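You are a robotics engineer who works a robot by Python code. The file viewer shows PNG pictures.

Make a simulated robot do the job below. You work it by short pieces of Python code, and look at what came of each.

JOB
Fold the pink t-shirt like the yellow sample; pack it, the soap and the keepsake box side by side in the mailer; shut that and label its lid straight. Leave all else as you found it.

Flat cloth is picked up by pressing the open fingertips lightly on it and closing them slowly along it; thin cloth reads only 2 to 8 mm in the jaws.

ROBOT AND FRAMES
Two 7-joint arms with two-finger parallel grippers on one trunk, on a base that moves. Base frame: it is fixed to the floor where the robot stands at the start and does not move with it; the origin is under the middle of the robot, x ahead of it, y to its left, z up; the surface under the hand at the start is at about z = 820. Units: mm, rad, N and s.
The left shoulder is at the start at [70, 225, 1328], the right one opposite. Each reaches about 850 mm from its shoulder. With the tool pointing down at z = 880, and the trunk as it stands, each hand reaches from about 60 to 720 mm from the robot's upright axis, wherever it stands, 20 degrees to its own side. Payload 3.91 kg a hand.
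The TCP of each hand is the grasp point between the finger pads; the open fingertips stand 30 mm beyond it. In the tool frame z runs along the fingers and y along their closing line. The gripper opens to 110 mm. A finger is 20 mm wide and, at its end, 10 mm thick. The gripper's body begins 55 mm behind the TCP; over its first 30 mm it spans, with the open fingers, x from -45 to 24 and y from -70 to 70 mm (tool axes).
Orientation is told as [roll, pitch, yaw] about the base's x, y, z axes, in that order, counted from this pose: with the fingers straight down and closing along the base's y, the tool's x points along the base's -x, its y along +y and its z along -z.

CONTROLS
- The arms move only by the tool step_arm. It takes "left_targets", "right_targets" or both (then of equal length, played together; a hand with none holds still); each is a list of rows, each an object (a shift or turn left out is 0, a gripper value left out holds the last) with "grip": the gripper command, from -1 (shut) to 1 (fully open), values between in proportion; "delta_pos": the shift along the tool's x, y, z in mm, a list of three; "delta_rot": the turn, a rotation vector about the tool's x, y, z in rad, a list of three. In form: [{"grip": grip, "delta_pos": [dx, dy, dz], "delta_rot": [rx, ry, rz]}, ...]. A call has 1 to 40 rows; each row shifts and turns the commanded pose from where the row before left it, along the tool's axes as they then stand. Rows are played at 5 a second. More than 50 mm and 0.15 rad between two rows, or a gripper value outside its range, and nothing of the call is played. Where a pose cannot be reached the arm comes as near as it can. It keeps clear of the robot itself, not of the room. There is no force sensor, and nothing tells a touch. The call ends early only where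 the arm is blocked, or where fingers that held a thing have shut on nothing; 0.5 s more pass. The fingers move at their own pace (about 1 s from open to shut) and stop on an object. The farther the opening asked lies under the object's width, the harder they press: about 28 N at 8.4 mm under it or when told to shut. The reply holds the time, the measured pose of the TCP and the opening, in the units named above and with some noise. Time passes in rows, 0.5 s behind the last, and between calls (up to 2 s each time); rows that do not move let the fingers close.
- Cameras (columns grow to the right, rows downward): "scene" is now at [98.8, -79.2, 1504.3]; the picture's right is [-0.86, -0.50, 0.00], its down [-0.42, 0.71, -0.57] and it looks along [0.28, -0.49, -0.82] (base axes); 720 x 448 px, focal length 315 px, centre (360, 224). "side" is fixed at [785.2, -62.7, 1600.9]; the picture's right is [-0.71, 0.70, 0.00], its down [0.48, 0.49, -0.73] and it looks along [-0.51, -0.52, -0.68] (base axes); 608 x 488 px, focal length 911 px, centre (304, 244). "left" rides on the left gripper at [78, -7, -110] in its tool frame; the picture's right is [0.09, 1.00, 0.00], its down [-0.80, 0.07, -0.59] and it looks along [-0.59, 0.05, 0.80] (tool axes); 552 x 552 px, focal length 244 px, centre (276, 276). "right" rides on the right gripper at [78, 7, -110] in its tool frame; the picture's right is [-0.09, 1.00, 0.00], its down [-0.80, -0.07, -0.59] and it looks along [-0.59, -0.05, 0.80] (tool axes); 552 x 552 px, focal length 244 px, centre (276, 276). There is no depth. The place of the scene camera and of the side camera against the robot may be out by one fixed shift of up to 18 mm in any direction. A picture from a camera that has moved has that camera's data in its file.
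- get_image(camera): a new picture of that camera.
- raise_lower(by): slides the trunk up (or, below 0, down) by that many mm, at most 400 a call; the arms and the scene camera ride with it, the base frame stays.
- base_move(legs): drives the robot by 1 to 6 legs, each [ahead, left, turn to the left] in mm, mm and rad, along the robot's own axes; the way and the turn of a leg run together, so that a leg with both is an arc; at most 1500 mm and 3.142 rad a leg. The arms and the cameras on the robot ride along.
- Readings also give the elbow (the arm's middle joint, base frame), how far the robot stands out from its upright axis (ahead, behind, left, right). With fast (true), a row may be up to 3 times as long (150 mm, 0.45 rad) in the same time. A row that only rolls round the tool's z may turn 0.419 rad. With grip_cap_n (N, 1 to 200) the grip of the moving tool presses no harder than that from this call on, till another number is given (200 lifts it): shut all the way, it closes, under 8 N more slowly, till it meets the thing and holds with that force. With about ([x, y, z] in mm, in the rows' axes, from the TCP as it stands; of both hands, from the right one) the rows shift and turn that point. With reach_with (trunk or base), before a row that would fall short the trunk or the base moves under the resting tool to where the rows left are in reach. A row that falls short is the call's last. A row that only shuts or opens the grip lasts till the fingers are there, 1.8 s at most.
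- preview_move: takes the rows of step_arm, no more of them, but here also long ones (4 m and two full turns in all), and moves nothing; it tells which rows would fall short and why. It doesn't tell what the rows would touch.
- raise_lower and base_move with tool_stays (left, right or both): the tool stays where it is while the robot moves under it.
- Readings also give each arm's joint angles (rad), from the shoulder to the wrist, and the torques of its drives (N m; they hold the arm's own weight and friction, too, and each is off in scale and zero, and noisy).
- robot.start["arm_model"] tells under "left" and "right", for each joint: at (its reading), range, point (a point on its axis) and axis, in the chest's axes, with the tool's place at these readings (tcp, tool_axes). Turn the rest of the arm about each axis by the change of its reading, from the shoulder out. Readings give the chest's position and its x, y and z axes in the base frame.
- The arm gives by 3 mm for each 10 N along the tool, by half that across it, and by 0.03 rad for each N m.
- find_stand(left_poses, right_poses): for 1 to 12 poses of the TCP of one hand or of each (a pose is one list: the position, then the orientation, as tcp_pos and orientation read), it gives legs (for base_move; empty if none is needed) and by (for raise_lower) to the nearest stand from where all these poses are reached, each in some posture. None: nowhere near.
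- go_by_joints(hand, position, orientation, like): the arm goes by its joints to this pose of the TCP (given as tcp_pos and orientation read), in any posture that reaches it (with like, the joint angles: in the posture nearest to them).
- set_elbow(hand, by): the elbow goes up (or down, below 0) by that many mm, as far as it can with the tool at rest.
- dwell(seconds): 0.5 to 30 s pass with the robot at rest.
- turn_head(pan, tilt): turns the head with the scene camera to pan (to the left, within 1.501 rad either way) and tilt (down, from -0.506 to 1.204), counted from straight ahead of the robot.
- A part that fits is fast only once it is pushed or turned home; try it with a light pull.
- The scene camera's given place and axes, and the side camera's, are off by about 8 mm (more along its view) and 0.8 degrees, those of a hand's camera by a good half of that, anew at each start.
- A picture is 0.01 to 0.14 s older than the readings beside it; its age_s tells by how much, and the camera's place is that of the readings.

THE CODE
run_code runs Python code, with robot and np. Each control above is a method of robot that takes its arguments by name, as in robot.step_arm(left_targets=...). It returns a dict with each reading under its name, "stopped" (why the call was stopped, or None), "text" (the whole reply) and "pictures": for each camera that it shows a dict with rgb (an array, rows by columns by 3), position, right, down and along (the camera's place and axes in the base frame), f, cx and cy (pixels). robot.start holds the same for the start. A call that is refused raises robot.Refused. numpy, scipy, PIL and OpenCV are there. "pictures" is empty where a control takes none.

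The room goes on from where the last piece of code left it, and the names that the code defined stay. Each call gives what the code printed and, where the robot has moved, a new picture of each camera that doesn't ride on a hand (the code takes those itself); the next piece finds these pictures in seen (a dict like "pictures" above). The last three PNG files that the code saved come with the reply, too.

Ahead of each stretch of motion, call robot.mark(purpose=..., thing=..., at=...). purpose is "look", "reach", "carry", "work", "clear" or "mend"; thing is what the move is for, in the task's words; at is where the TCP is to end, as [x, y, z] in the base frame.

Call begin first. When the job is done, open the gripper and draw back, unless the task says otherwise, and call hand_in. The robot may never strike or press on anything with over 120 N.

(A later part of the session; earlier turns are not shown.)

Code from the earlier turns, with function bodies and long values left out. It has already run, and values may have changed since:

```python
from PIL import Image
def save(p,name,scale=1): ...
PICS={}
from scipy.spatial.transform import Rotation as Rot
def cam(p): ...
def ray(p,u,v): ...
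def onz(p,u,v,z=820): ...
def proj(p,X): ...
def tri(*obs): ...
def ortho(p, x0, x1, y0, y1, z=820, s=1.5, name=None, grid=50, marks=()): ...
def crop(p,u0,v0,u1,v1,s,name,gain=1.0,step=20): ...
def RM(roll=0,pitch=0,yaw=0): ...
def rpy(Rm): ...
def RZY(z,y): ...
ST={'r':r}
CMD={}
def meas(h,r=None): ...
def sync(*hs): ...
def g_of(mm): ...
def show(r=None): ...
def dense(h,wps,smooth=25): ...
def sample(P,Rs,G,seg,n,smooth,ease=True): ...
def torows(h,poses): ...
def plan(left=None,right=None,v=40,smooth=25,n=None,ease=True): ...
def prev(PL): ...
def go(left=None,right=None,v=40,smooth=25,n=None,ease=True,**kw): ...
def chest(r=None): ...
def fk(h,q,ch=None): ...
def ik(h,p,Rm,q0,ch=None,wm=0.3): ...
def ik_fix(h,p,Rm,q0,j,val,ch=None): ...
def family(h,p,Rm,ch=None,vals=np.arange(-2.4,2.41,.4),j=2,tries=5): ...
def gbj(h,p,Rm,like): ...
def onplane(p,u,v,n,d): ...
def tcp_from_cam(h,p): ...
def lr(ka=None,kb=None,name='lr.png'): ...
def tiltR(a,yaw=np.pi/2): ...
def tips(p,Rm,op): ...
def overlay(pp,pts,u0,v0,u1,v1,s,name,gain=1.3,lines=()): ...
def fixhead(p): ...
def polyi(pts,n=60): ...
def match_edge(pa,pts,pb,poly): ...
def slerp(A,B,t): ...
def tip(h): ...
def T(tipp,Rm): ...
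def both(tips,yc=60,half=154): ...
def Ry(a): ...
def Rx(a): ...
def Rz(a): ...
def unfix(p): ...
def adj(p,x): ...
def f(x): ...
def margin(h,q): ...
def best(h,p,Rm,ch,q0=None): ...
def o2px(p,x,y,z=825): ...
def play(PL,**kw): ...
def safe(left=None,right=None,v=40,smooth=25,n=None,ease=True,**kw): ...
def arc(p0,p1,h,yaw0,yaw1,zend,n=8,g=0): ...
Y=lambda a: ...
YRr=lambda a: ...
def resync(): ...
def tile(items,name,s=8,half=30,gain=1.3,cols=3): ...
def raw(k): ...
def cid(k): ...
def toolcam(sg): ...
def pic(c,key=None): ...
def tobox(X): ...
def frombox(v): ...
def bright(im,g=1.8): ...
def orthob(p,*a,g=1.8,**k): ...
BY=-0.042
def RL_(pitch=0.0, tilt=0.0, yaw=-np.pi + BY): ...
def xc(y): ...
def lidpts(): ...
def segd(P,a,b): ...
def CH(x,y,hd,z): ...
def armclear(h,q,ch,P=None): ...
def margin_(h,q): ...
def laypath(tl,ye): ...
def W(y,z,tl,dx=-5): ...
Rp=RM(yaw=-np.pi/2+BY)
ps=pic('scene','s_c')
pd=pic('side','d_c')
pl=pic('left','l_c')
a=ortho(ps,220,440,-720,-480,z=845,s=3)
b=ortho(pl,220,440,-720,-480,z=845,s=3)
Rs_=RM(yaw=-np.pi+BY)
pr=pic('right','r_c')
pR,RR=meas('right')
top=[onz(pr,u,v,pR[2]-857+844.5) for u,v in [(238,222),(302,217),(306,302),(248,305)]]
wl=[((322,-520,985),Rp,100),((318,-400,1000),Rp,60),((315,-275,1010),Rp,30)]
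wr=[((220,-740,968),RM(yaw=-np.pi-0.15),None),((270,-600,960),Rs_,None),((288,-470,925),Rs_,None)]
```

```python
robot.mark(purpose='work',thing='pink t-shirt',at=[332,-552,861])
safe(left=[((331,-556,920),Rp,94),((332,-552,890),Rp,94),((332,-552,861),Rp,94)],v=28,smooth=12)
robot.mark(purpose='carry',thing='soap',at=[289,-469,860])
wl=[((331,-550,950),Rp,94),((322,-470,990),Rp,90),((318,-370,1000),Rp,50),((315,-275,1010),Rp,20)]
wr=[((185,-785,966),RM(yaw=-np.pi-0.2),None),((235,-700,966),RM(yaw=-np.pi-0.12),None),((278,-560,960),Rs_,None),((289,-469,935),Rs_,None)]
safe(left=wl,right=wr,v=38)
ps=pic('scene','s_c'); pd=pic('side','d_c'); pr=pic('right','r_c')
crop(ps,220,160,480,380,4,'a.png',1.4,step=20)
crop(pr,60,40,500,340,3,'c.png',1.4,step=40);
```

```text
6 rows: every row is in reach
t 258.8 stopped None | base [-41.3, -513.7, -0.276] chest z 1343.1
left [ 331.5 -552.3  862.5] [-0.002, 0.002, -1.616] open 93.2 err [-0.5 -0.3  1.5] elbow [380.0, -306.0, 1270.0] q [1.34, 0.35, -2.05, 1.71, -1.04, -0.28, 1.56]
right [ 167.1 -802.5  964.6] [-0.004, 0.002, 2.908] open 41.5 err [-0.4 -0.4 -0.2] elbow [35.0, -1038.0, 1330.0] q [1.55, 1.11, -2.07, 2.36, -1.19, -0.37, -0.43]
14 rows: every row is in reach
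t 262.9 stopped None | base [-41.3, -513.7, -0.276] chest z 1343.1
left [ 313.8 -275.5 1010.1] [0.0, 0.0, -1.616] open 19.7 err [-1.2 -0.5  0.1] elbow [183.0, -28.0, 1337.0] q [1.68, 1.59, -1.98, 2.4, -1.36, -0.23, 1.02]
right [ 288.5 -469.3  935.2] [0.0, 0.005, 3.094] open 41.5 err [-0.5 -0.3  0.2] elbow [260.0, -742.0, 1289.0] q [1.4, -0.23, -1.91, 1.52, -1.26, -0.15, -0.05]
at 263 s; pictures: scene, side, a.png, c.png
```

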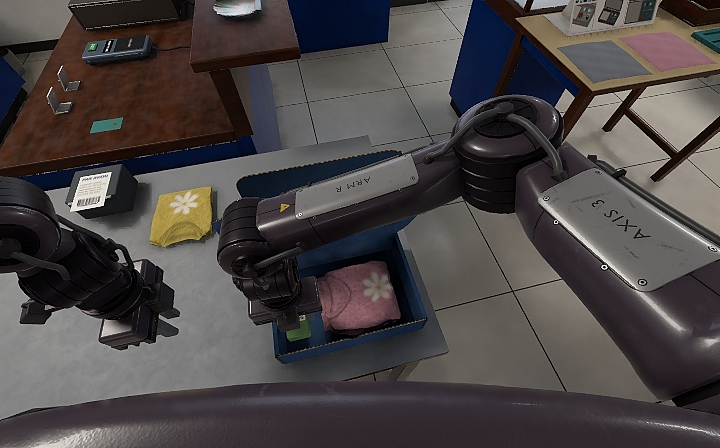

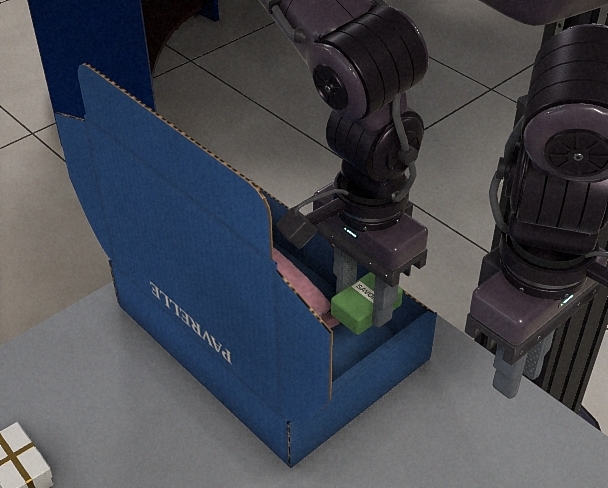

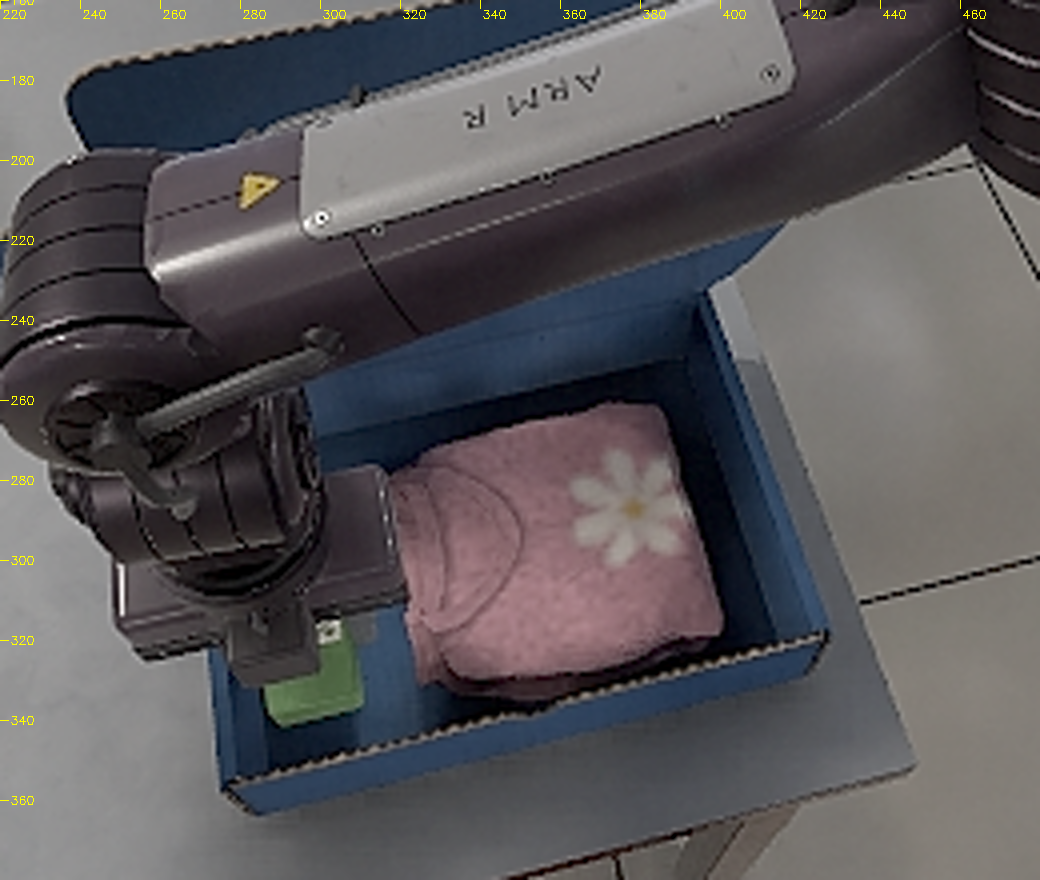

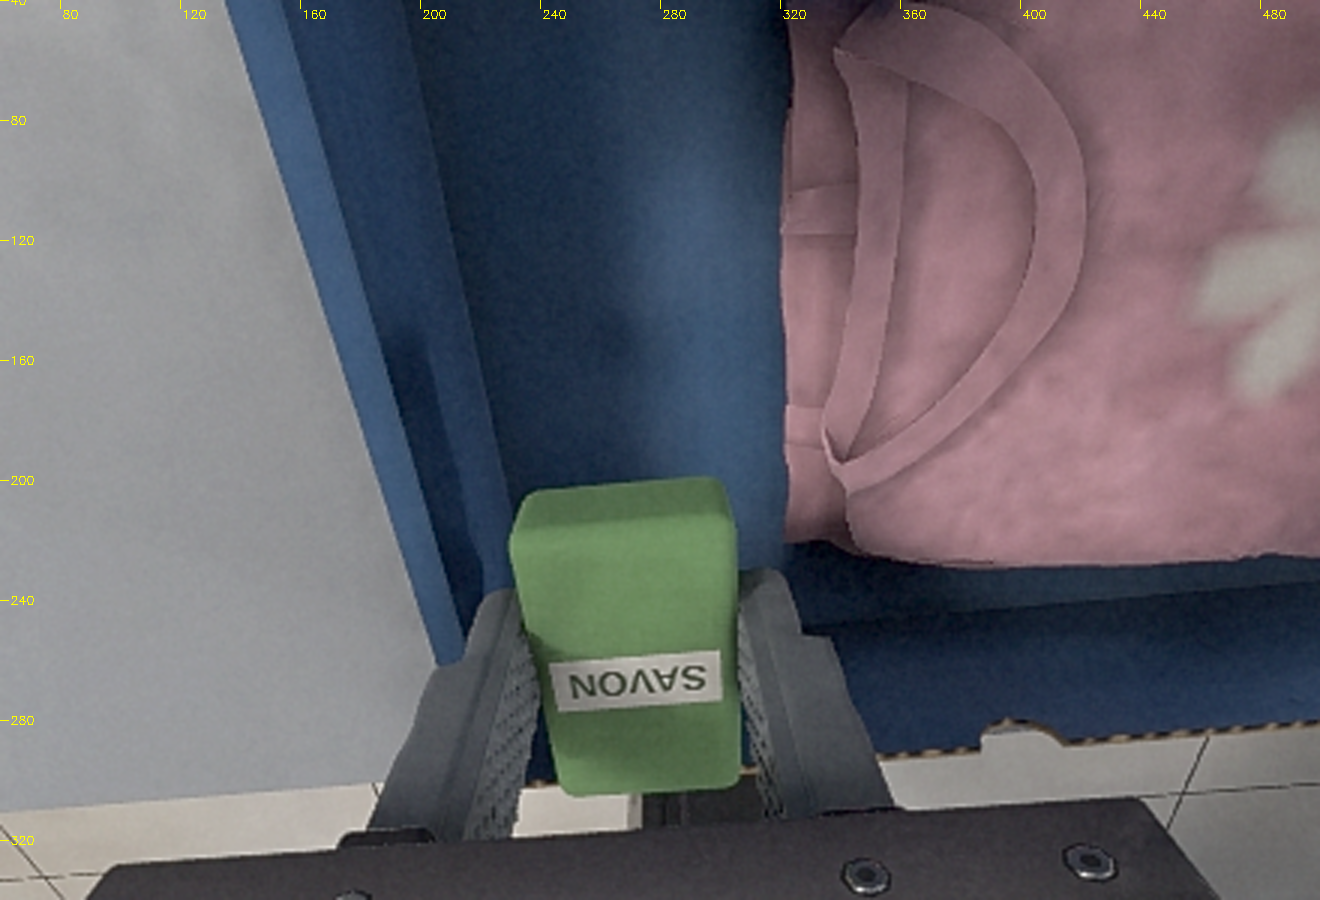

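```python
print('wall inner rim',[np.round(onz(pr,u,v,895.5),1) for u,v in [(153,45),(186,160),(213,250)]])
print('wall outer rim',[np.round(onz(pr,u,v,895.5),1) for u,v in [(136,45),(175,160),(205,258)]])
print('wall foot',[np.round(onz(pr,u,v,824),1) for u,v in [(196,45),(228,200)]])
print('shirt edge',[np.round(onz(pr,u,v,835),1) for u,v in [(323,70),(320,130),(321,218)]])
print('front rim',[np.round(onz(pr,u,v,895.5),1) for u,v in [(240,302),(370,290),(480,283)]])
```

```text
wall inner rim [array([ 393.6, -430.8,  895.5]), array([ 346.2, -428.7,  895.5]), array([ 287.9, -427. ,  895.5])]
wall outer rim [array([ 394.7, -423.2,  895.5]), array([ 347. , -422.6,  895.5]), array([ 282.3, -419.4,  895.5])]
wall foot [array([ 402.4, -434.3,  824. ]), array([ 298.7, -429.2,  824. ])]
shirt edge [array([ 377.6, -515.5,  835. ]), array([ 343.6, -512.4,  835. ]), array([ 274.4, -511.1,  835. ])]
front rim [array([ 237.4, -434.8,  895.5]), array([ 235.4, -539.3,  895.5]), array([ 230.5, -623.3,  895.5])]
at 263 s; pictures: none, as the robot has not moved
```

```python
safe(right=[((293,-471,895),Rs_,None),((293,-471,859.5),Rs_,None)],v=22,smooth=8)
robot.mark(purpose='clear',thing='soap',at=[290,-475,960])
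go(right=[(None,None,52)],n=3)
safe(right=[((293,-471,925),Rs_,52),((290,-480,965),Rs_,52)],v=35,smooth=8)
ps=pic('scene','s_c'); pd=pic('side','d_c'); pr=pic('right','r_c')
crop(pr,60,40,500,340,3,'c.png',1.4,step=40);
```

```text
5 rows: every row is in reach
t 264.3 stopped None | base [-41.3, -513.7, -0.276] chest z 1344.0
left [ 313.6 -275.4 1010. ] [0.0, 0.0, -1.616] open 19.7 err [-1.4 -0.4  0. ] elbow [183.0, -29.0, 1337.0] q [1.68, 1.59, -1.99, 2.4, -1.36, -0.23, 1.02]
right [ 292.2 -470.6  860.1] [0.0, 0.002, 3.103] open 41.5 err [-0.8  0.4  0.6] elbow [247.0, -730.0, 1243.0] q [1.24, -0.26, -2.01, 1.32, -1.15, -0.23, -0.21]
t 265.5 stopped None | base [-41.3, -513.7, -0.276] chest z 1343.7
left [ 314.  -275.3 1010.1] [0.0, 0.0, -1.616] open 19.7 err [-1.  -0.3  0.1] elbow [183.0, -29.0, 1337.0] q [1.68, 1.59, -1.98, 2.4, -1.36, -0.23, 1.02]
right [ 292.  -471.9  859.2] [0.002, 0.0, 3.103] open 51.3 err [-1.  -0.9 -0.3] elbow [247.0, -731.0, 1243.0] q [1.24, -0.26, -2.02, 1.32, -1.14, -0.23, -0.21]
5 rows: every row is in reach
t 267.0 stopped None | base [-41.3, -513.7, -0.276] chest z 1343.2
left [ 314.  -275.  1010.2] [0.0, 0.0, -1.614] open 19.7 err [-1.   0.   0.2] elbow [182.0, -28.0, 1337.0] q [1.68, 1.6, -1.98, 2.4, -1.36, -0.23, 1.02]
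right [ 289.  -479.6  965.3] [0.002, 0.0, 3.101] open 51.3 err [-1.   0.4  0.3] elbow [264.0, -753.0, 1315.0] q [1.5, -0.19, -1.88, 1.6, -1.28, -0.09, -0.01]
at 267 s; pictures: scene, side, c.png
```

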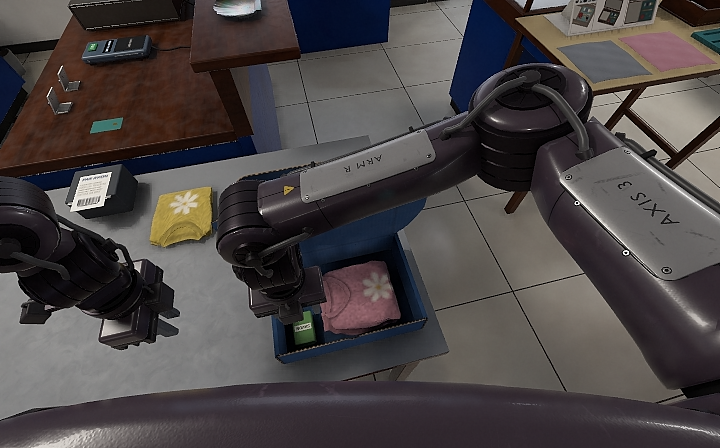

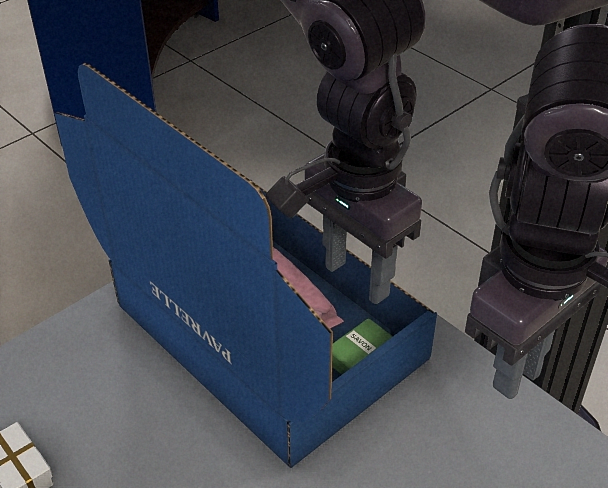

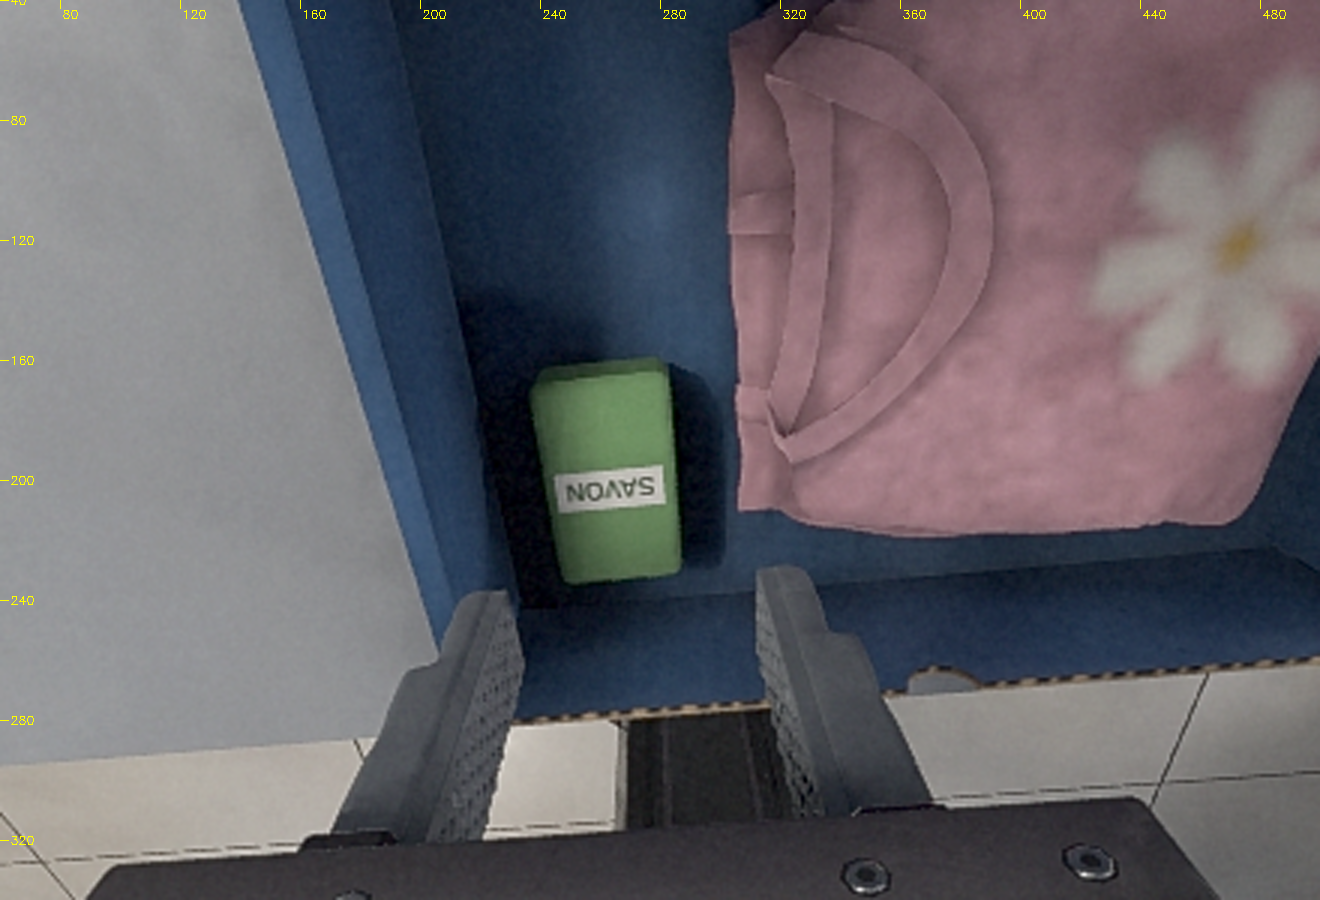

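```python
print('soap',[np.round(onz(pr,u,v,846),1) for u,v in [(238,168),(282,164),(287,230),(248,234)]])
for (bx,by,z) in ((85,-420,1390),(110,-420,1390),(85,-380,1390)):
    ch=CH(bx,by,0,z); print('--',bx,by,z)
    for name,p,yaw in (('pick',(629.5,-608,858),np.pi/2-0.09),('pick',(629.5,-608,858),-np.pi/2-0.09),('over',(430,-540,1220),np.pi/2),('over',(370,-500,1220),np.pi/2),('place',(372,-472,860),BY)):
        o=[]
        for v in (-2.45,-2.2,-1.95,-1.7):
            q,e=ik_fix('right',np.array(p,float),RM(yaw=yaw),np.array([1.6,0.3,v,1.4,-1.1,0,0]),2,v,ch)
            q[6]=(q[6]+np.pi)%(2*np.pi)-np.pi
            o.append('e%d c%d q5 %.2f q7 %.2f'%(e,armclear('right',q,ch),q[4],q[6]))
        print(name,p,round(yaw,2),o)
```

```text
soap [array([ 322.3, -453.3,  846. ]), array([ 320.5, -491.9,  846. ]), array([ 257.6, -489.7,  846. ]), array([ 258.5, -449.4,  846. ])]
-- 85 -420 1390
pick (629.5, -608, 858) 1.48 ['e0 c50 q5 -0.68 q7 1.07', 'e0 c37 q5 -0.85 q7 0.88', 'e0 c23 q5 -0.97 q7 0.71', 'e0 c7 q5 -1.07 q7 0.57']
pick (629.5, -608, 858) -1.66 ['e0 c50 q5 -0.68 q7 -2.07', 'e0 c37 q5 -0.85 q7 -2.26', 'e0 c23 q5 -0.97 q7 -2.43', 'e0 c7 q5 -1.07 q7 -2.58']
over (430, -540, 1220) 1.57 ['e0 c45 q5 -0.68 q7 1.73', 'e0 c45 q5 -1.01 q7 1.64', 'e0 c45 q5 -1.27 q7 1.59', 'e2 c45 q5 -1.47 q7 1.56']
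over (370, -500, 1220) 1.57 ['e1 c60 q5 -0.28 q7 2.08', 'e0 c61 q5 -0.72 q7 1.99', 'e0 c61 q5 -1.05 q7 1.92', 'e0 c61 q5 -1.32 q7 1.88']
place (372, -472, 860) -0.04 ['e0 c-25 q5 -0.71 q7 -3.04', 'e0 c-23 q5 -0.91 q7 3.05', 'e0 c-13 q5 -1.06 q7 2.90', 'e0 c-6 q5 -1.17 q7 2.77']
-- 110 -420 1390
pick (629.5, -608, 858) 1.48 ['e0 c65 q5 -0.66 q7 1.11', 'e0 c52 q5 -0.83 q7 0.93', 'e0 c35 q5 -0.96 q7 0.77', 'e0 c18 q5 -1.06 q7 0.63']
pick (629.5, -608, 858) -1.66 ['e0 c65 q5 -0.66 q7 -2.03', 'e0 c52 q5 -0.83 q7 -2.21', 'e0 c35 q5 -0.96 q7 -2.37', 'e0 c18 q5 -1.06 q7 -2.51']
over (430, -540, 1220) 1.57 ['e0 c45 q5 -0.64 q7 1.80', 'e0 c45 q5 -0.97 q7 1.72', 'e0 c45 q5 -1.23 q7 1.67', 'e0 c45 q5 -1.44 q7 1.64']
over (370, -500, 1220) 1.57 ['e13 c52 q5 -0.26 q7 2.10', 'e4 c60 q5 -0.63 q7 2.08', 'e1 c61 q5 -0.97 q7 2.02', 'e0 c61 q5 -1.25 q7 1.99']
place (372, -472, 860) -0.04 ['e0 c-35 q5 -0.72 q7 -3.00', 'e0 c-35 q5 -0.92 q7 3.09', 'e0 c-25 q5 -1.07 q7 2.94', 'e0 c-6 q5 -1.18 q7 2.80']
-- 85 -380 1390
pick (629.5, -608, 858) 1.48 ['e0 c47 q5 -0.66 q7 1.00', 'e0 c35 q5 -0.83 q7 0.82', 'e0 c20 q5 -0.96 q7 0.65', 'e0 c5 q5 -1.05 q7 0.51']
pick (629.5, -608, 858) -1.66 ['e0 c47 q5 -0.66 q7 -2.14', 'e0 c35 q5 -0.83 q7 -2.33', 'e0 c20 q5 -0.96 q7 -2.49', 'e0 c5 q5 -1.05 q7 -2.63']
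over (430, -540, 1220) 1.57 ['e0 c45 q5 -0.88 q7 1.56', 'e0 c45 q5 -1.15 q7 1.50', 'e0 c45 q5 -1.36 q7 1.46', 'e16 c43 q5 -1.47 q7 1.45']
over (370, -500, 1220) 1.57 ['e4 c59 q5 -0.55 q7 1.90', 'e1 c60 q5 -0.90 q7 1.83', 'e0 c61 q5 -1.16 q7 1.80', 'e0 c61 q5 -1.38 q7 1.77']
place (372, -472, 860) -0.04 ['e0 c-23 q5 -0.70 q7 3.12', 'e0 c-17 q5 -0.88 q7 2.95', 'e0 c-6 q5 -1.01 q7 2.81', 'e0 c-6 q5 -1.12 q7 2.69']
at 267 s; pictures: none, as the robot has not moved
```

```python
def lean(yaw,a): return RM(yaw=yaw)@Rot.from_rotvec([0,a,0]).as_matrix()   # a>0: fingers toward tool +x (camera side), wrist away from it
print(lean(np.pi,0.3)[:,2])
KY=-0.09
for (bx,by,z) in ((95,-420,1343),(110,-440,1343),(120,-420,1343)):
    ch=CH(bx,by,0,z); print('--',bx,by,z)
    for name,tp,Rm in (('pick+',(629.5,-600,828.5),lean(np.pi/2+KY,0.3)),('pick-',(629.5,-616,828.5),lean(-np.pi/2+KY,0.3)),('over',(430,-600,1195),lean(-np.pi/2-.5,0.3)),('over2',(370,-560,1195),lean(-np.pi/2-.8,0.3)),('in',(350,-500,1050),lean(-np.pi,0.3)),('place',(361,-472,831),lean(np.pi+BY,0.3))):
        o=[]
        for v in (-2.45,-2.2,-1.95,-1.7):
            q,e=ik_fix('right',T(tp,Rm),Rm,np.array([1.6,0.3,v,1.4,-1.1,0,0]),2,v,ch)
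            q[6]=(q[6]+np.pi)%(2*np.pi)-np.pi
            o.append('e%d c%d q4 %.2f q5 %.2f q7 %.2f'%(e,armclear('right',q,ch),q[3],q[4],q[6]))
        print(name,o)
```

```text
[ 0.3  -0.   -0.96]
-- 95 -420 1343
pick+ ['e0 c48 q4 0.99 q5 -1.03 q7 1.15', 'e0 c35 q4 0.92 q5 -1.18 q7 0.99', 'e0 c19 q4 0.86 q5 -1.29 q7 0.86', 'e0 c1 q4 0.81 q5 -1.36 q7 0.75']
pick- ['e0 c49 q4 1.26 q5 -0.43 q7 -2.12', 'e0 c43 q4 1.22 q5 -0.63 q7 -2.29', 'e0 c37 q4 1.19 q5 -0.80 q7 -2.44', 'e0 c31 q4 1.15 q5 -0.93 q7 -2.57']
over ['e0 c46 q4 2.50 q5 -1.12 q7 -1.30', 'e0 c46 q4 2.49 q5 -1.25 q7 -1.32', 'e0 c46 q4 2.48 q5 -1.34 q7 -1.33', 'e0 c46 q4 2.48 q5 -1.42 q7 -1.33']
over2 ['e51 c53 q4 2.51 q5 -0.84 q7 -0.74', 'e47 c64 q4 2.51 q5 -1.04 q7 -0.73', 'e45 c64 q4 2.51 q5 -1.21 q7 -0.74', 'e44 c64 q4 2.51 q5 -1.35 q7 -0.75']
in ['e41 c4 q4 2.51 q5 0.01 q7 0.78', 'e31 c19 q4 2.51 q5 -0.61 q7 0.82', 'e25 c25 q4 2.51 q5 -1.23 q7 0.75', 'e34 c20 q4 2.51 q5 -1.47 q7 0.58']
place ['e0 c-2 q4 2.02 q5 -0.94 q7 0.53', 'e0 c-19 q4 2.00 q5 -1.15 q7 0.29', 'e0 c-15 q4 1.98 q5 -1.27 q7 0.09', 'e0 c29 q4 1.97 q5 -1.33 q7 -0.10']
-- 110 -440 1343
pick+ ['e0 c59 q4 1.05 q5 -1.02 q7 1.22', 'e0 c46 q4 0.98 q5 -1.18 q7 1.07', 'e0 c30 q4 0.93 q5 -1.30 q7 0.94', 'e0 c9 q4 0.88 q5 -1.39 q7 0.83']
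pick- ['e0 c62 q4 1.33 q5 -0.43 q7 -2.08', 'e0 c57 q4 1.30 q5 -0.62 q7 -2.25', 'e0 c52 q4 1.27 q5 -0.78 q7 -2.39', 'e0 c47 q4 1.24 q5 -0.92 q7 -2.52']
over ['e8 c48 q4 2.51 q5 -1.02 q7 -1.19', 'e7 c47 q4 2.51 q5 -1.17 q7 -1.21', 'e5 c47 q4 2.51 q5 -1.28 q7 -1.22', 'e4 c47 q4 2.51 q5 -1.37 q7 -1.23']
over2 ['e60 c47 q4 2.51 q5 -0.69 q7 -0.61', 'e55 c65 q4 2.51 q5 -0.89 q7 -0.57', 'e52 c65 q4 2.51 q5 -1.10 q7 -0.59', 'e50 c65 q4 2.51 q5 -1.27 q7 -0.60']
in ['e49 c-2 q4 2.51 q5 0.08 q7 0.79', 'e30 c17 q4 2.51 q5 -0.17 q7 0.99', 'e22 c28 q4 2.51 q5 -1.09 q7 0.89', 'e26 c30 q4 2.51 q5 -1.47 q7 0.80']
place ['e0 c-5 q4 2.00 q5 -0.98 q7 0.65', 'e0 c-31 q4 1.97 q5 -1.22 q7 0.41', 'e0 c-33 q4 1.95 q5 -1.37 q7 0.22', 'e0 c15 q4 1.93 q5 -1.46 q7 0.05']
-- 120 -420 1343
pick+ ['e0 c67 q4 1.14 q5 -1.01 q7 1.23', 'e0 c54 q4 1.08 q5 -1.17 q7 1.08', 'e0 c36 q4 1.03 q5 -1.29 q7 0.96', 'e0 c14 q4 0.98 q5 -1.39 q7 0.85']
pick- ['e0 c62 q4 1.37 q5 -0.43 q7 -2.12', 'e0 c56 q4 1.34 q5 -0.62 q7 -2.28', 'e0 c50 q4 1.31 q5 -0.78 q7 -2.42', 'e0 c44 q4 1.28 q5 -0.91 q7 -2.54']
over ['e13 c49 q4 2.51 q5 -1.15 q7 -1.30', 'e12 c49 q4 2.51 q5 -1.27 q7 -1.31', 'e11 c48 q4 2.51 q5 -1.36 q7 -1.31', 'e10 c48 q4 2.51 q5 -1.43 q7 -1.32']
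over2 ['e69 c49 q4 2.51 q5 -0.83 q7 -0.73', 'e64 c67 q4 2.51 q5 -1.01 q7 -0.69', 'e62 c66 q4 2.51 q5 -1.19 q7 -0.71', 'e60 c66 q4 2.51 q5 -1.34 q7 -0.71']
in ['e57 c-9 q4 2.51 q5 0.05 q7 0.79', 'e45 c10 q4 2.51 q5 -0.32 q7 0.95', 'e36 c21 q4 2.51 q5 -1.17 q7 0.88', 'e41 c23 q4 2.51 q5 -1.47 q7 0.79']
place ['e0 c-16 q4 2.05 q5 -1.01 q7 0.63', 'e0 c-37 q4 2.02 q5 -1.22 q7 0.39', 'e0 c-32 q4 2.00 q5 -1.35 q7 0.19', 'e0 c17 q4 2.00 q5 -1.41 q7 -0.01']
at 267 s; pictures: none, as the robot has not moved
```

```python
def base(): return np.array(ST['r']['robot x, y, heading'],float)
def leg_to(x,y,hd):
    b=base(); d=np.array([x,y])-b[:2]; th=hd-b[2]; m=b[2]+th/2
    k=1 if abs(th)<1e-4 else (th/2)/np.sin(th/2)
    return [float(k*(d[0]*np.cos(m)+d[1]*np.sin(m))),float(k*(-d[0]*np.sin(m)+d[1]*np.cos(m))),float(th)]
def before(p,Rm,x,y,hd):
    b=base(); Q=Rz(b[2]-hd); return Q@(np.array(p,float)-[x,y,0])+[b[0],b[1],0],Q@Rm
S1=(118,-408,0)
RK=lean(-np.pi/2+KY,0.3)
p1,R1_=before(T((575,-610,1188),RK),RK,*S1); print(p1,rpy(R1_),leg_to(*S1))
wr=[((290,-560,1040),slerp(CMD['right'][1],R1_,0.25),60),((305,-700,1150),slerp(CMD['right'][1],R1_,0.65),70),(p1,R1_,72)]
PL=plan(right=wr,v=45); prev(PL)
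print([ (np.round(p+Rm@[103,7,-120]).tolist()) for p,Rm,g in PL['right']])
```

```text
[ 340.18 -840.87 1216.66] [ 0.    0.3  -1.94] [143.70087740125788, 127.01156297120505, 0.276]
12 rows: every row is in reach
[[392.0, -499.0, 1096.0], [390.0, -515.0, 1121.0], [386.0, -537.0, 1154.0], [383.0, -561.0, 1185.0], [380.0, -587.0, 1214.0], [377.0, -614.0, 1244.0], [372.0, -642.0, 1274.0], [370.0, -674.0, 1299.0], [370.0, -708.0, 1319.0], [370.0, -744.0, 1340.0], [369.0, -771.0, 1355.0], [369.0, -785.0, 1362.0]]
at 267 s; pictures: scene, side
```

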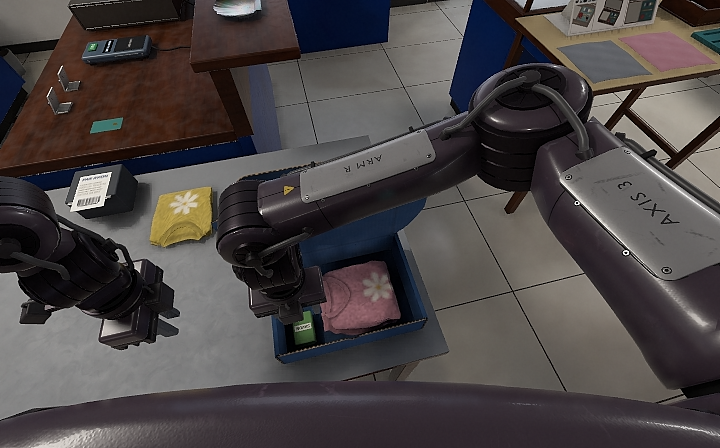

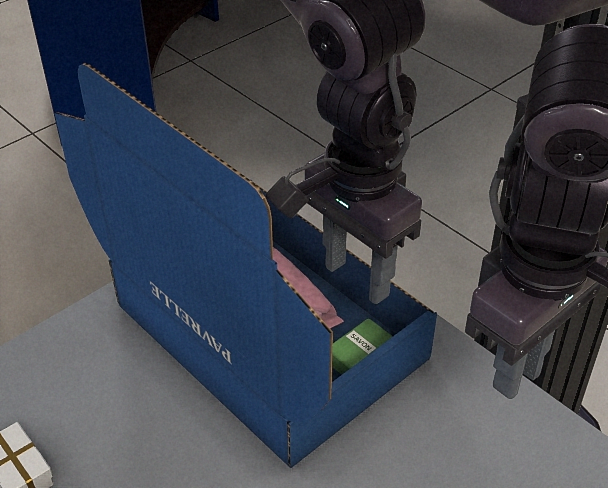

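```python
robot.mark(purpose='reach',thing='keepsake box',at=[629,-624,857])
play(PL); show()
r=robot.base_move(legs=[leg_to(*S1)]); ST['r']=r; print(r['stopped']); sync(); show()
ps=pic('scene','s_k'); pd=pic('side','d_k'); pr=pic('right','r_k')
crop(pr,0,0,552,552,2,'c.png',1.2,step=40);
```

```text
t 270.2 stopped None | base [-41.3, -513.7, -0.276] chest z 1343.2
left [ 313.8 -275.8 1010.3] [0.0, 0.0, -1.614] open 19.7 err [-1.2 -0.8  0.3] elbow [181.0, -28.0, 1336.0] q [1.68, 1.6, -1.98, 2.4, -1.36, -0.23, 1.01]
right [ 338.9 -841.  1217.1] [0.002, 0.3, -1.939] open 70.7 err [-1.3 -0.1  0.4] elbow [31.0, -1018.0, 1453.9] q [2.29, 1.0, -2.04, 1.93, -1.3, 0.56, -2.08]
None
t 271.6 stopped None | base [113.7, -409.1, -0.008] chest z 1343.1
left [ 395.4  -84.2 1008.6] [-0.003, -0.003, -1.342] open 19.7 err [0. 0. 0.] elbow [198.0, 115.0, 1336.0] q [1.68, 1.61, -1.98, 2.41, -1.36, -0.23, 1.02]
right [ 571.9 -620.5 1217. ] [0.0, 0.295, -1.665] open 70.7 err [0. 0. 0.] elbow [319.0, -881.0, 1453.0] q [2.3, 1.01, -2.04, 1.95, -1.31, 0.56, -2.08]
at 272 s; pictures: scene, side, c.png
```

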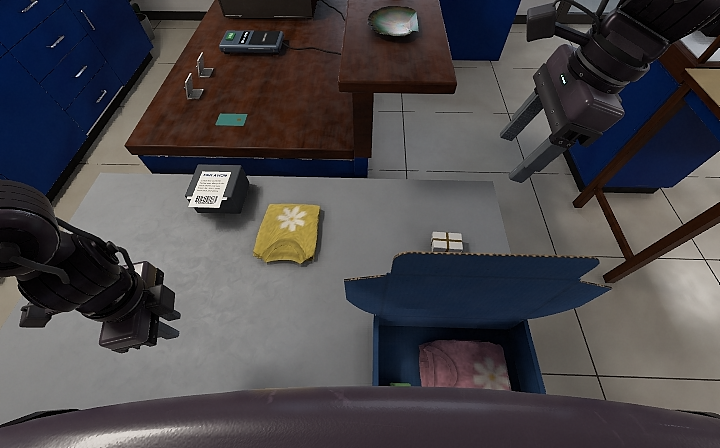

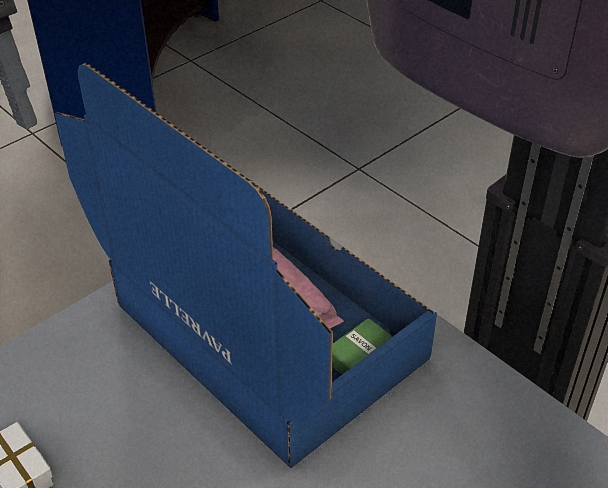

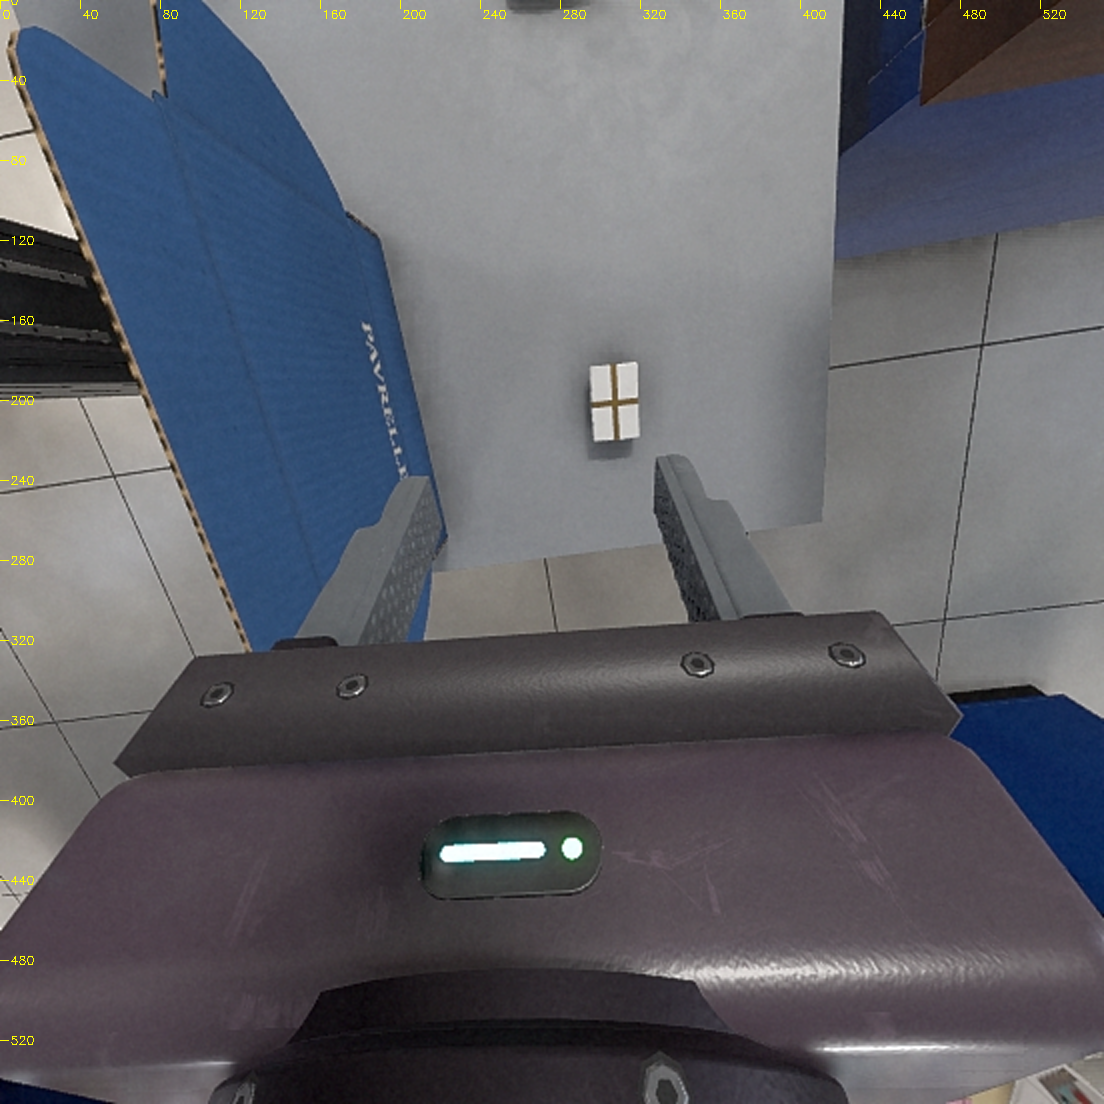

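```python
print(tri((pr,307.5,201.3),(ps,447.5,240.3),(pd,12.5,456)))
print([np.round(onz(pr,u,v,846.5),1) for u,v in [(295,183),(318.5,181),(319.5,219),(297,221)]])
RK=lean(-np.pi/2+KY,0.3)
safe(right=[(T((620,-622,1050),RK),RK,70),(T((628,-630,900),RK),RK,66)],v=45)
q=np.array(ST['r']['right_joint angles']); print('clear',armclear('right',q,chest()))
ps=pic('scene','s_k'); pd=pic('side','d_k'); pr=pic('right','r_k')
crop(pr,150,60,400,310,4,'c.png',1.0,step=20);
```

```text
(array([ 630.52, -608.64,  846.78]), [1.2210775535020593, 0.8945109309389221, 1.5325533980301644])
[array([ 613.1, -571.3,  846.5]), array([ 657.4, -575.9,  846.5]), array([ 650.5, -646.4,  846.5]), array([ 605.9, -642.3,  846.5])]
9 rows: every row is in reach
t 273.9 stopped None | base [113.6, -409.2, -0.008] chest z 1342.3
left [ 393.8  -87.9 1010.4] [0.0, 0.0, -1.344] open 19.7 err [-1.6 -3.7  1.8] elbow [199.0, 115.0, 1335.0] q [1.68, 1.6, -1.98, 2.4, -1.36, -0.22, 1.01]
right [ 625.2 -642.   928.4] [0.0, 0.307, -1.663] open 67.7 err [-2.  -3.2 -0.3] elbow [401.0, -843.0, 1337.0] q [1.6, 0.81, -2.16, 1.52, -0.77, 0.26, -2.31]
clear 72.38293449533029
at 274 s; pictures: scene, side, c.png
```

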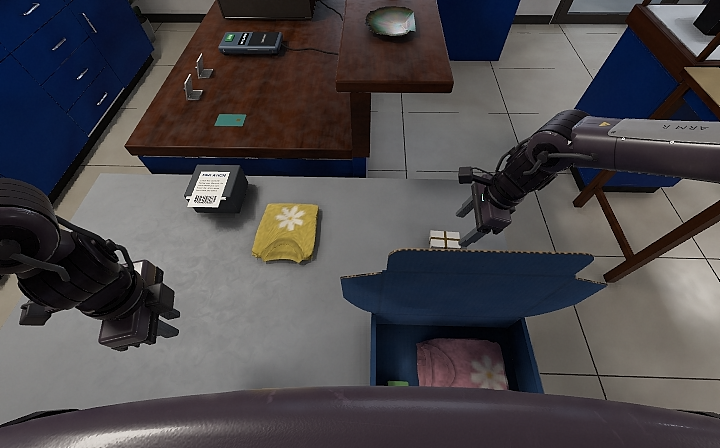

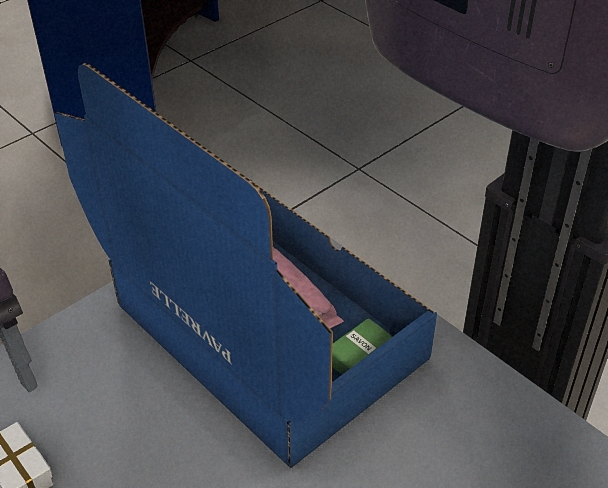

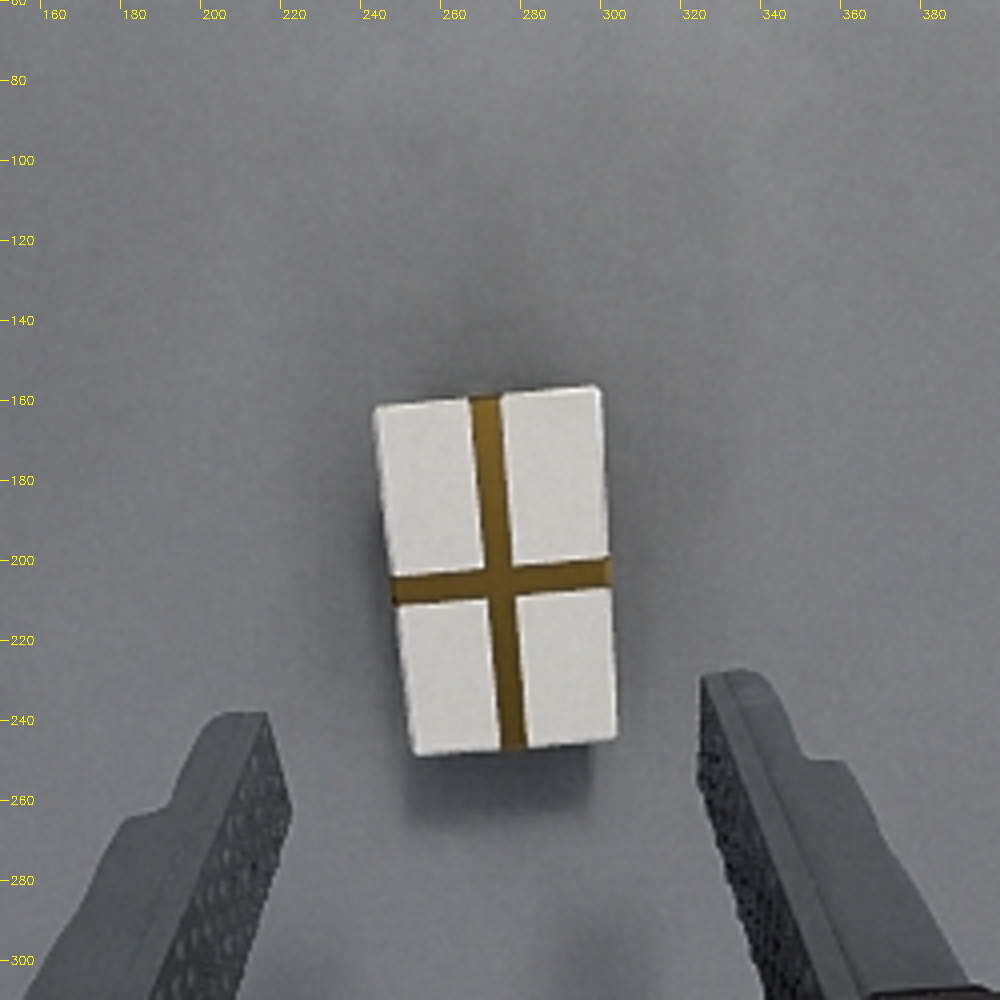

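```python
sync()
C=np.array([onz(pr,u,v,846.5) for u,v in [(243.3,161.7),(299.7,156.2),(304.3,244.5),(253.6,248.7)]]); print(np.round(C,1)); c=C.mean(0)
ax=(C[0]+C[1]-C[2]-C[3])/2; KY=np.arctan2(-ax[0],ax[1]); print(c,KY,np.linalg.norm(ax),np.linalg.norm(C[1]-C[0]))
RK=lean(-np.pi/2+KY,0.3); u=ax/np.linalg.norm(ax)
tk=c-5*u; tk[2]=828.5
safe(right=[(T(tk+[0,0,35]-8*u,RK),RK,62),(T(tk,RK),RK,60)],v=25,smooth=10)
r=go(right=[(None,None,0)],n=1,grip_cap_n=7)
```

```text
[[ 613.3 -572.6  846.5]
 [ 657.3 -576.8  846.5]
 [ 650.9 -646.1  846.5]
 [ 606.7 -642.   846.5]]
[ 632.05 -609.38  846.5 ] -0.09304638847011286 69.71516544452572 44.25562800279998
4 rows: every row is in reach
t 275.8 stopped None | base [113.6, -409.2, -0.008] chest z 1342.3
left [ 394.   -87.8 1010.2] [0.0, 0.0, -1.344] open 19.7 err [ 0.2  0.1 -0.2] elbow [199.0, 115.0, 1336.0] q [1.68, 1.6, -1.98, 2.4, -1.36, -0.22, 1.01]
right [ 632.2 -624.4  857.4] [0.0, 0.297, -1.663] open 60.5 err [ 1.4 -1.2  0.2] elbow [424.0, -810.0, 1295.0] q [1.42, 0.67, -2.16, 1.33, -0.66, 0.24, -2.32]
t 277.6 stopped None | base [113.6, -409.2, -0.008] chest z 1342.4
left [ 393.9  -87.6 1010.2] [0.0, 0.0, -1.344] open 19.7 err [ 0.1  0.3 -0.2] elbow [199.0, 115.0, 1336.0] q [1.68, 1.6, -1.98, 2.4, -1.36, -0.22, 1.01]
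right [ 631.6 -623.9  858. ] [0.002, 0.295, -1.661] open 44.5 err [ 0.8 -0.7  0.8] elbow [424.0, -810.0, 1295.0] q [1.42, 0.67, -2.16, 1.33, -0.66, 0.24, -2.32]
at 278 s; pictures: scene, side
```

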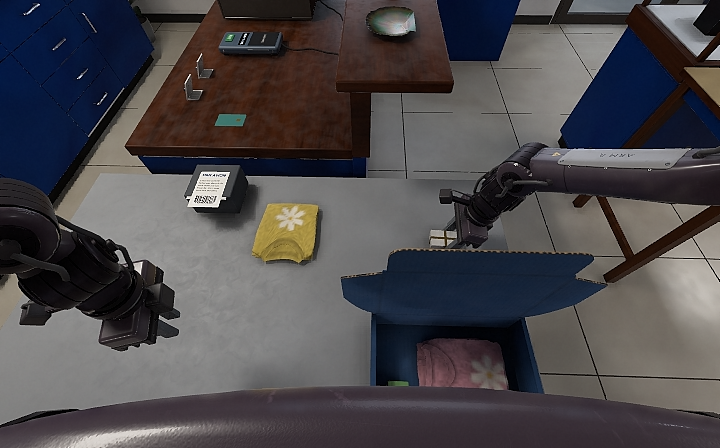

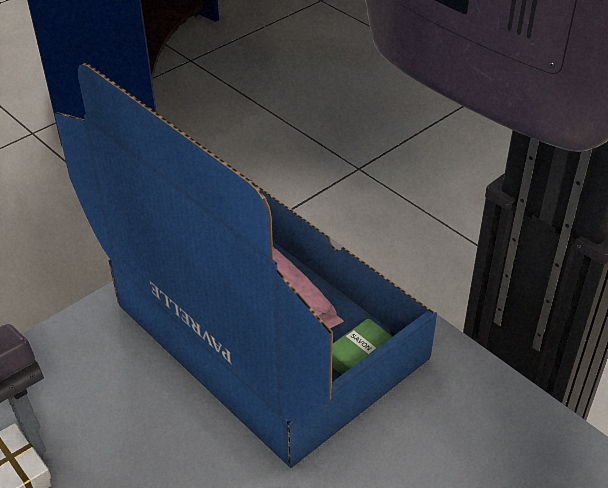

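```python
RP=lean(np.pi+BY,0.3)
robot.mark(purpose='carry',thing='keepsake box',at=[354,-472,860])
wr=[(T(tk+[0,0,60],RK),RK,0),(T((615,-600,1060),lean(-2.2,0.3)),lean(-2.2,0.3),0),(T((580,-560,1180),lean(-2.85,0.3)),lean(-2.85,0.3),0),(T((535,-520,1205),RP),RP,0)]
safe(right=wr,v=42)
pr=pic('right','r_k2'); crop(pr,150,120,400,340,4,'c.png',1.0,step=20);
```

```text
16 rows: every row is in reach
t 281.2 stopped None | base [113.6, -409.2, -0.008] chest z 1342.4
left [ 394.1  -87.3 1010.1] [0.0, 0.0, -1.344] open 19.7 err [ 0.3  0.6 -0.3] elbow [200.0, 115.0, 1336.0] q [1.68, 1.6, -1.98, 2.4, -1.36, -0.22, 1.01]
right [ 525.8 -518.5 1233.3] [0.007, 0.305, 3.103] open 44.5 err [-0.3  1.1 -0.4] elbow [357.0, -788.0, 1535.0] q [2.43, 0.59, -1.93, 2.22, -1.28, 0.34, 0.05]
at 281 s; pictures: scene, side, c.png
```

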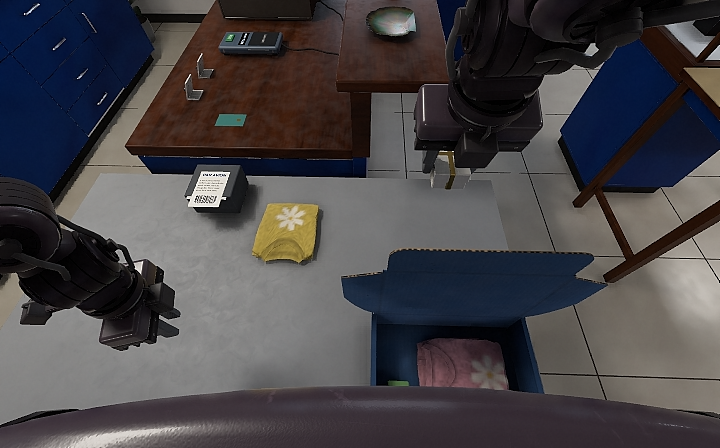

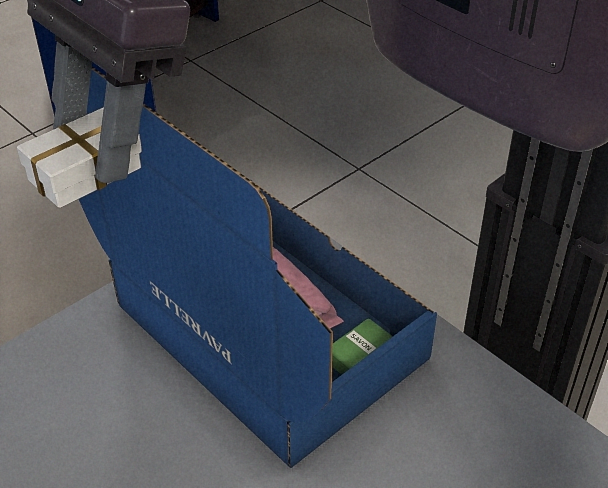

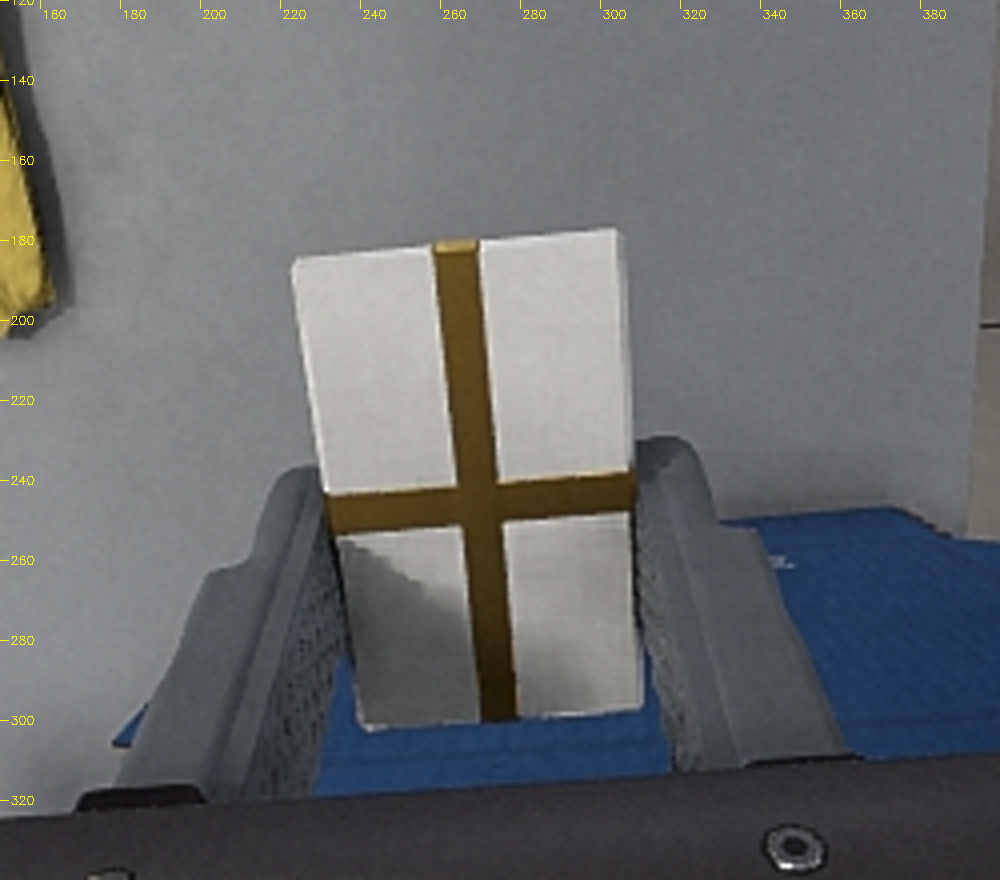

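```python
S2=(-68,-530,-0.02)
r=robot.base_move(legs=[leg_to(*S2)]); ST['r']=r; print(r['stopped']); sync(); show()
```

```text
None
t 283.5 stopped None | base [-63.6, -532.2, -0.009] chest z 1342.5
left [ 215.8 -213.5 1010.7] [0.002, 0.0, -1.351] open 19.7 err [0. 0. 0.] elbow [24.0, -9.0, 1335.9] q [1.68, 1.6, -1.98, 2.4, -1.36, -0.22, 1.01]
right [ 344.6 -645.9 1233.9] [0.005, 0.305, 3.096] open 44.5 err [0. 0. 0.] elbow [175.0, -913.0, 1534.0] q [2.43, 0.59, -1.93, 2.22, -1.28, 0.34, 0.05]
at 283 s; pictures: scene, side
```

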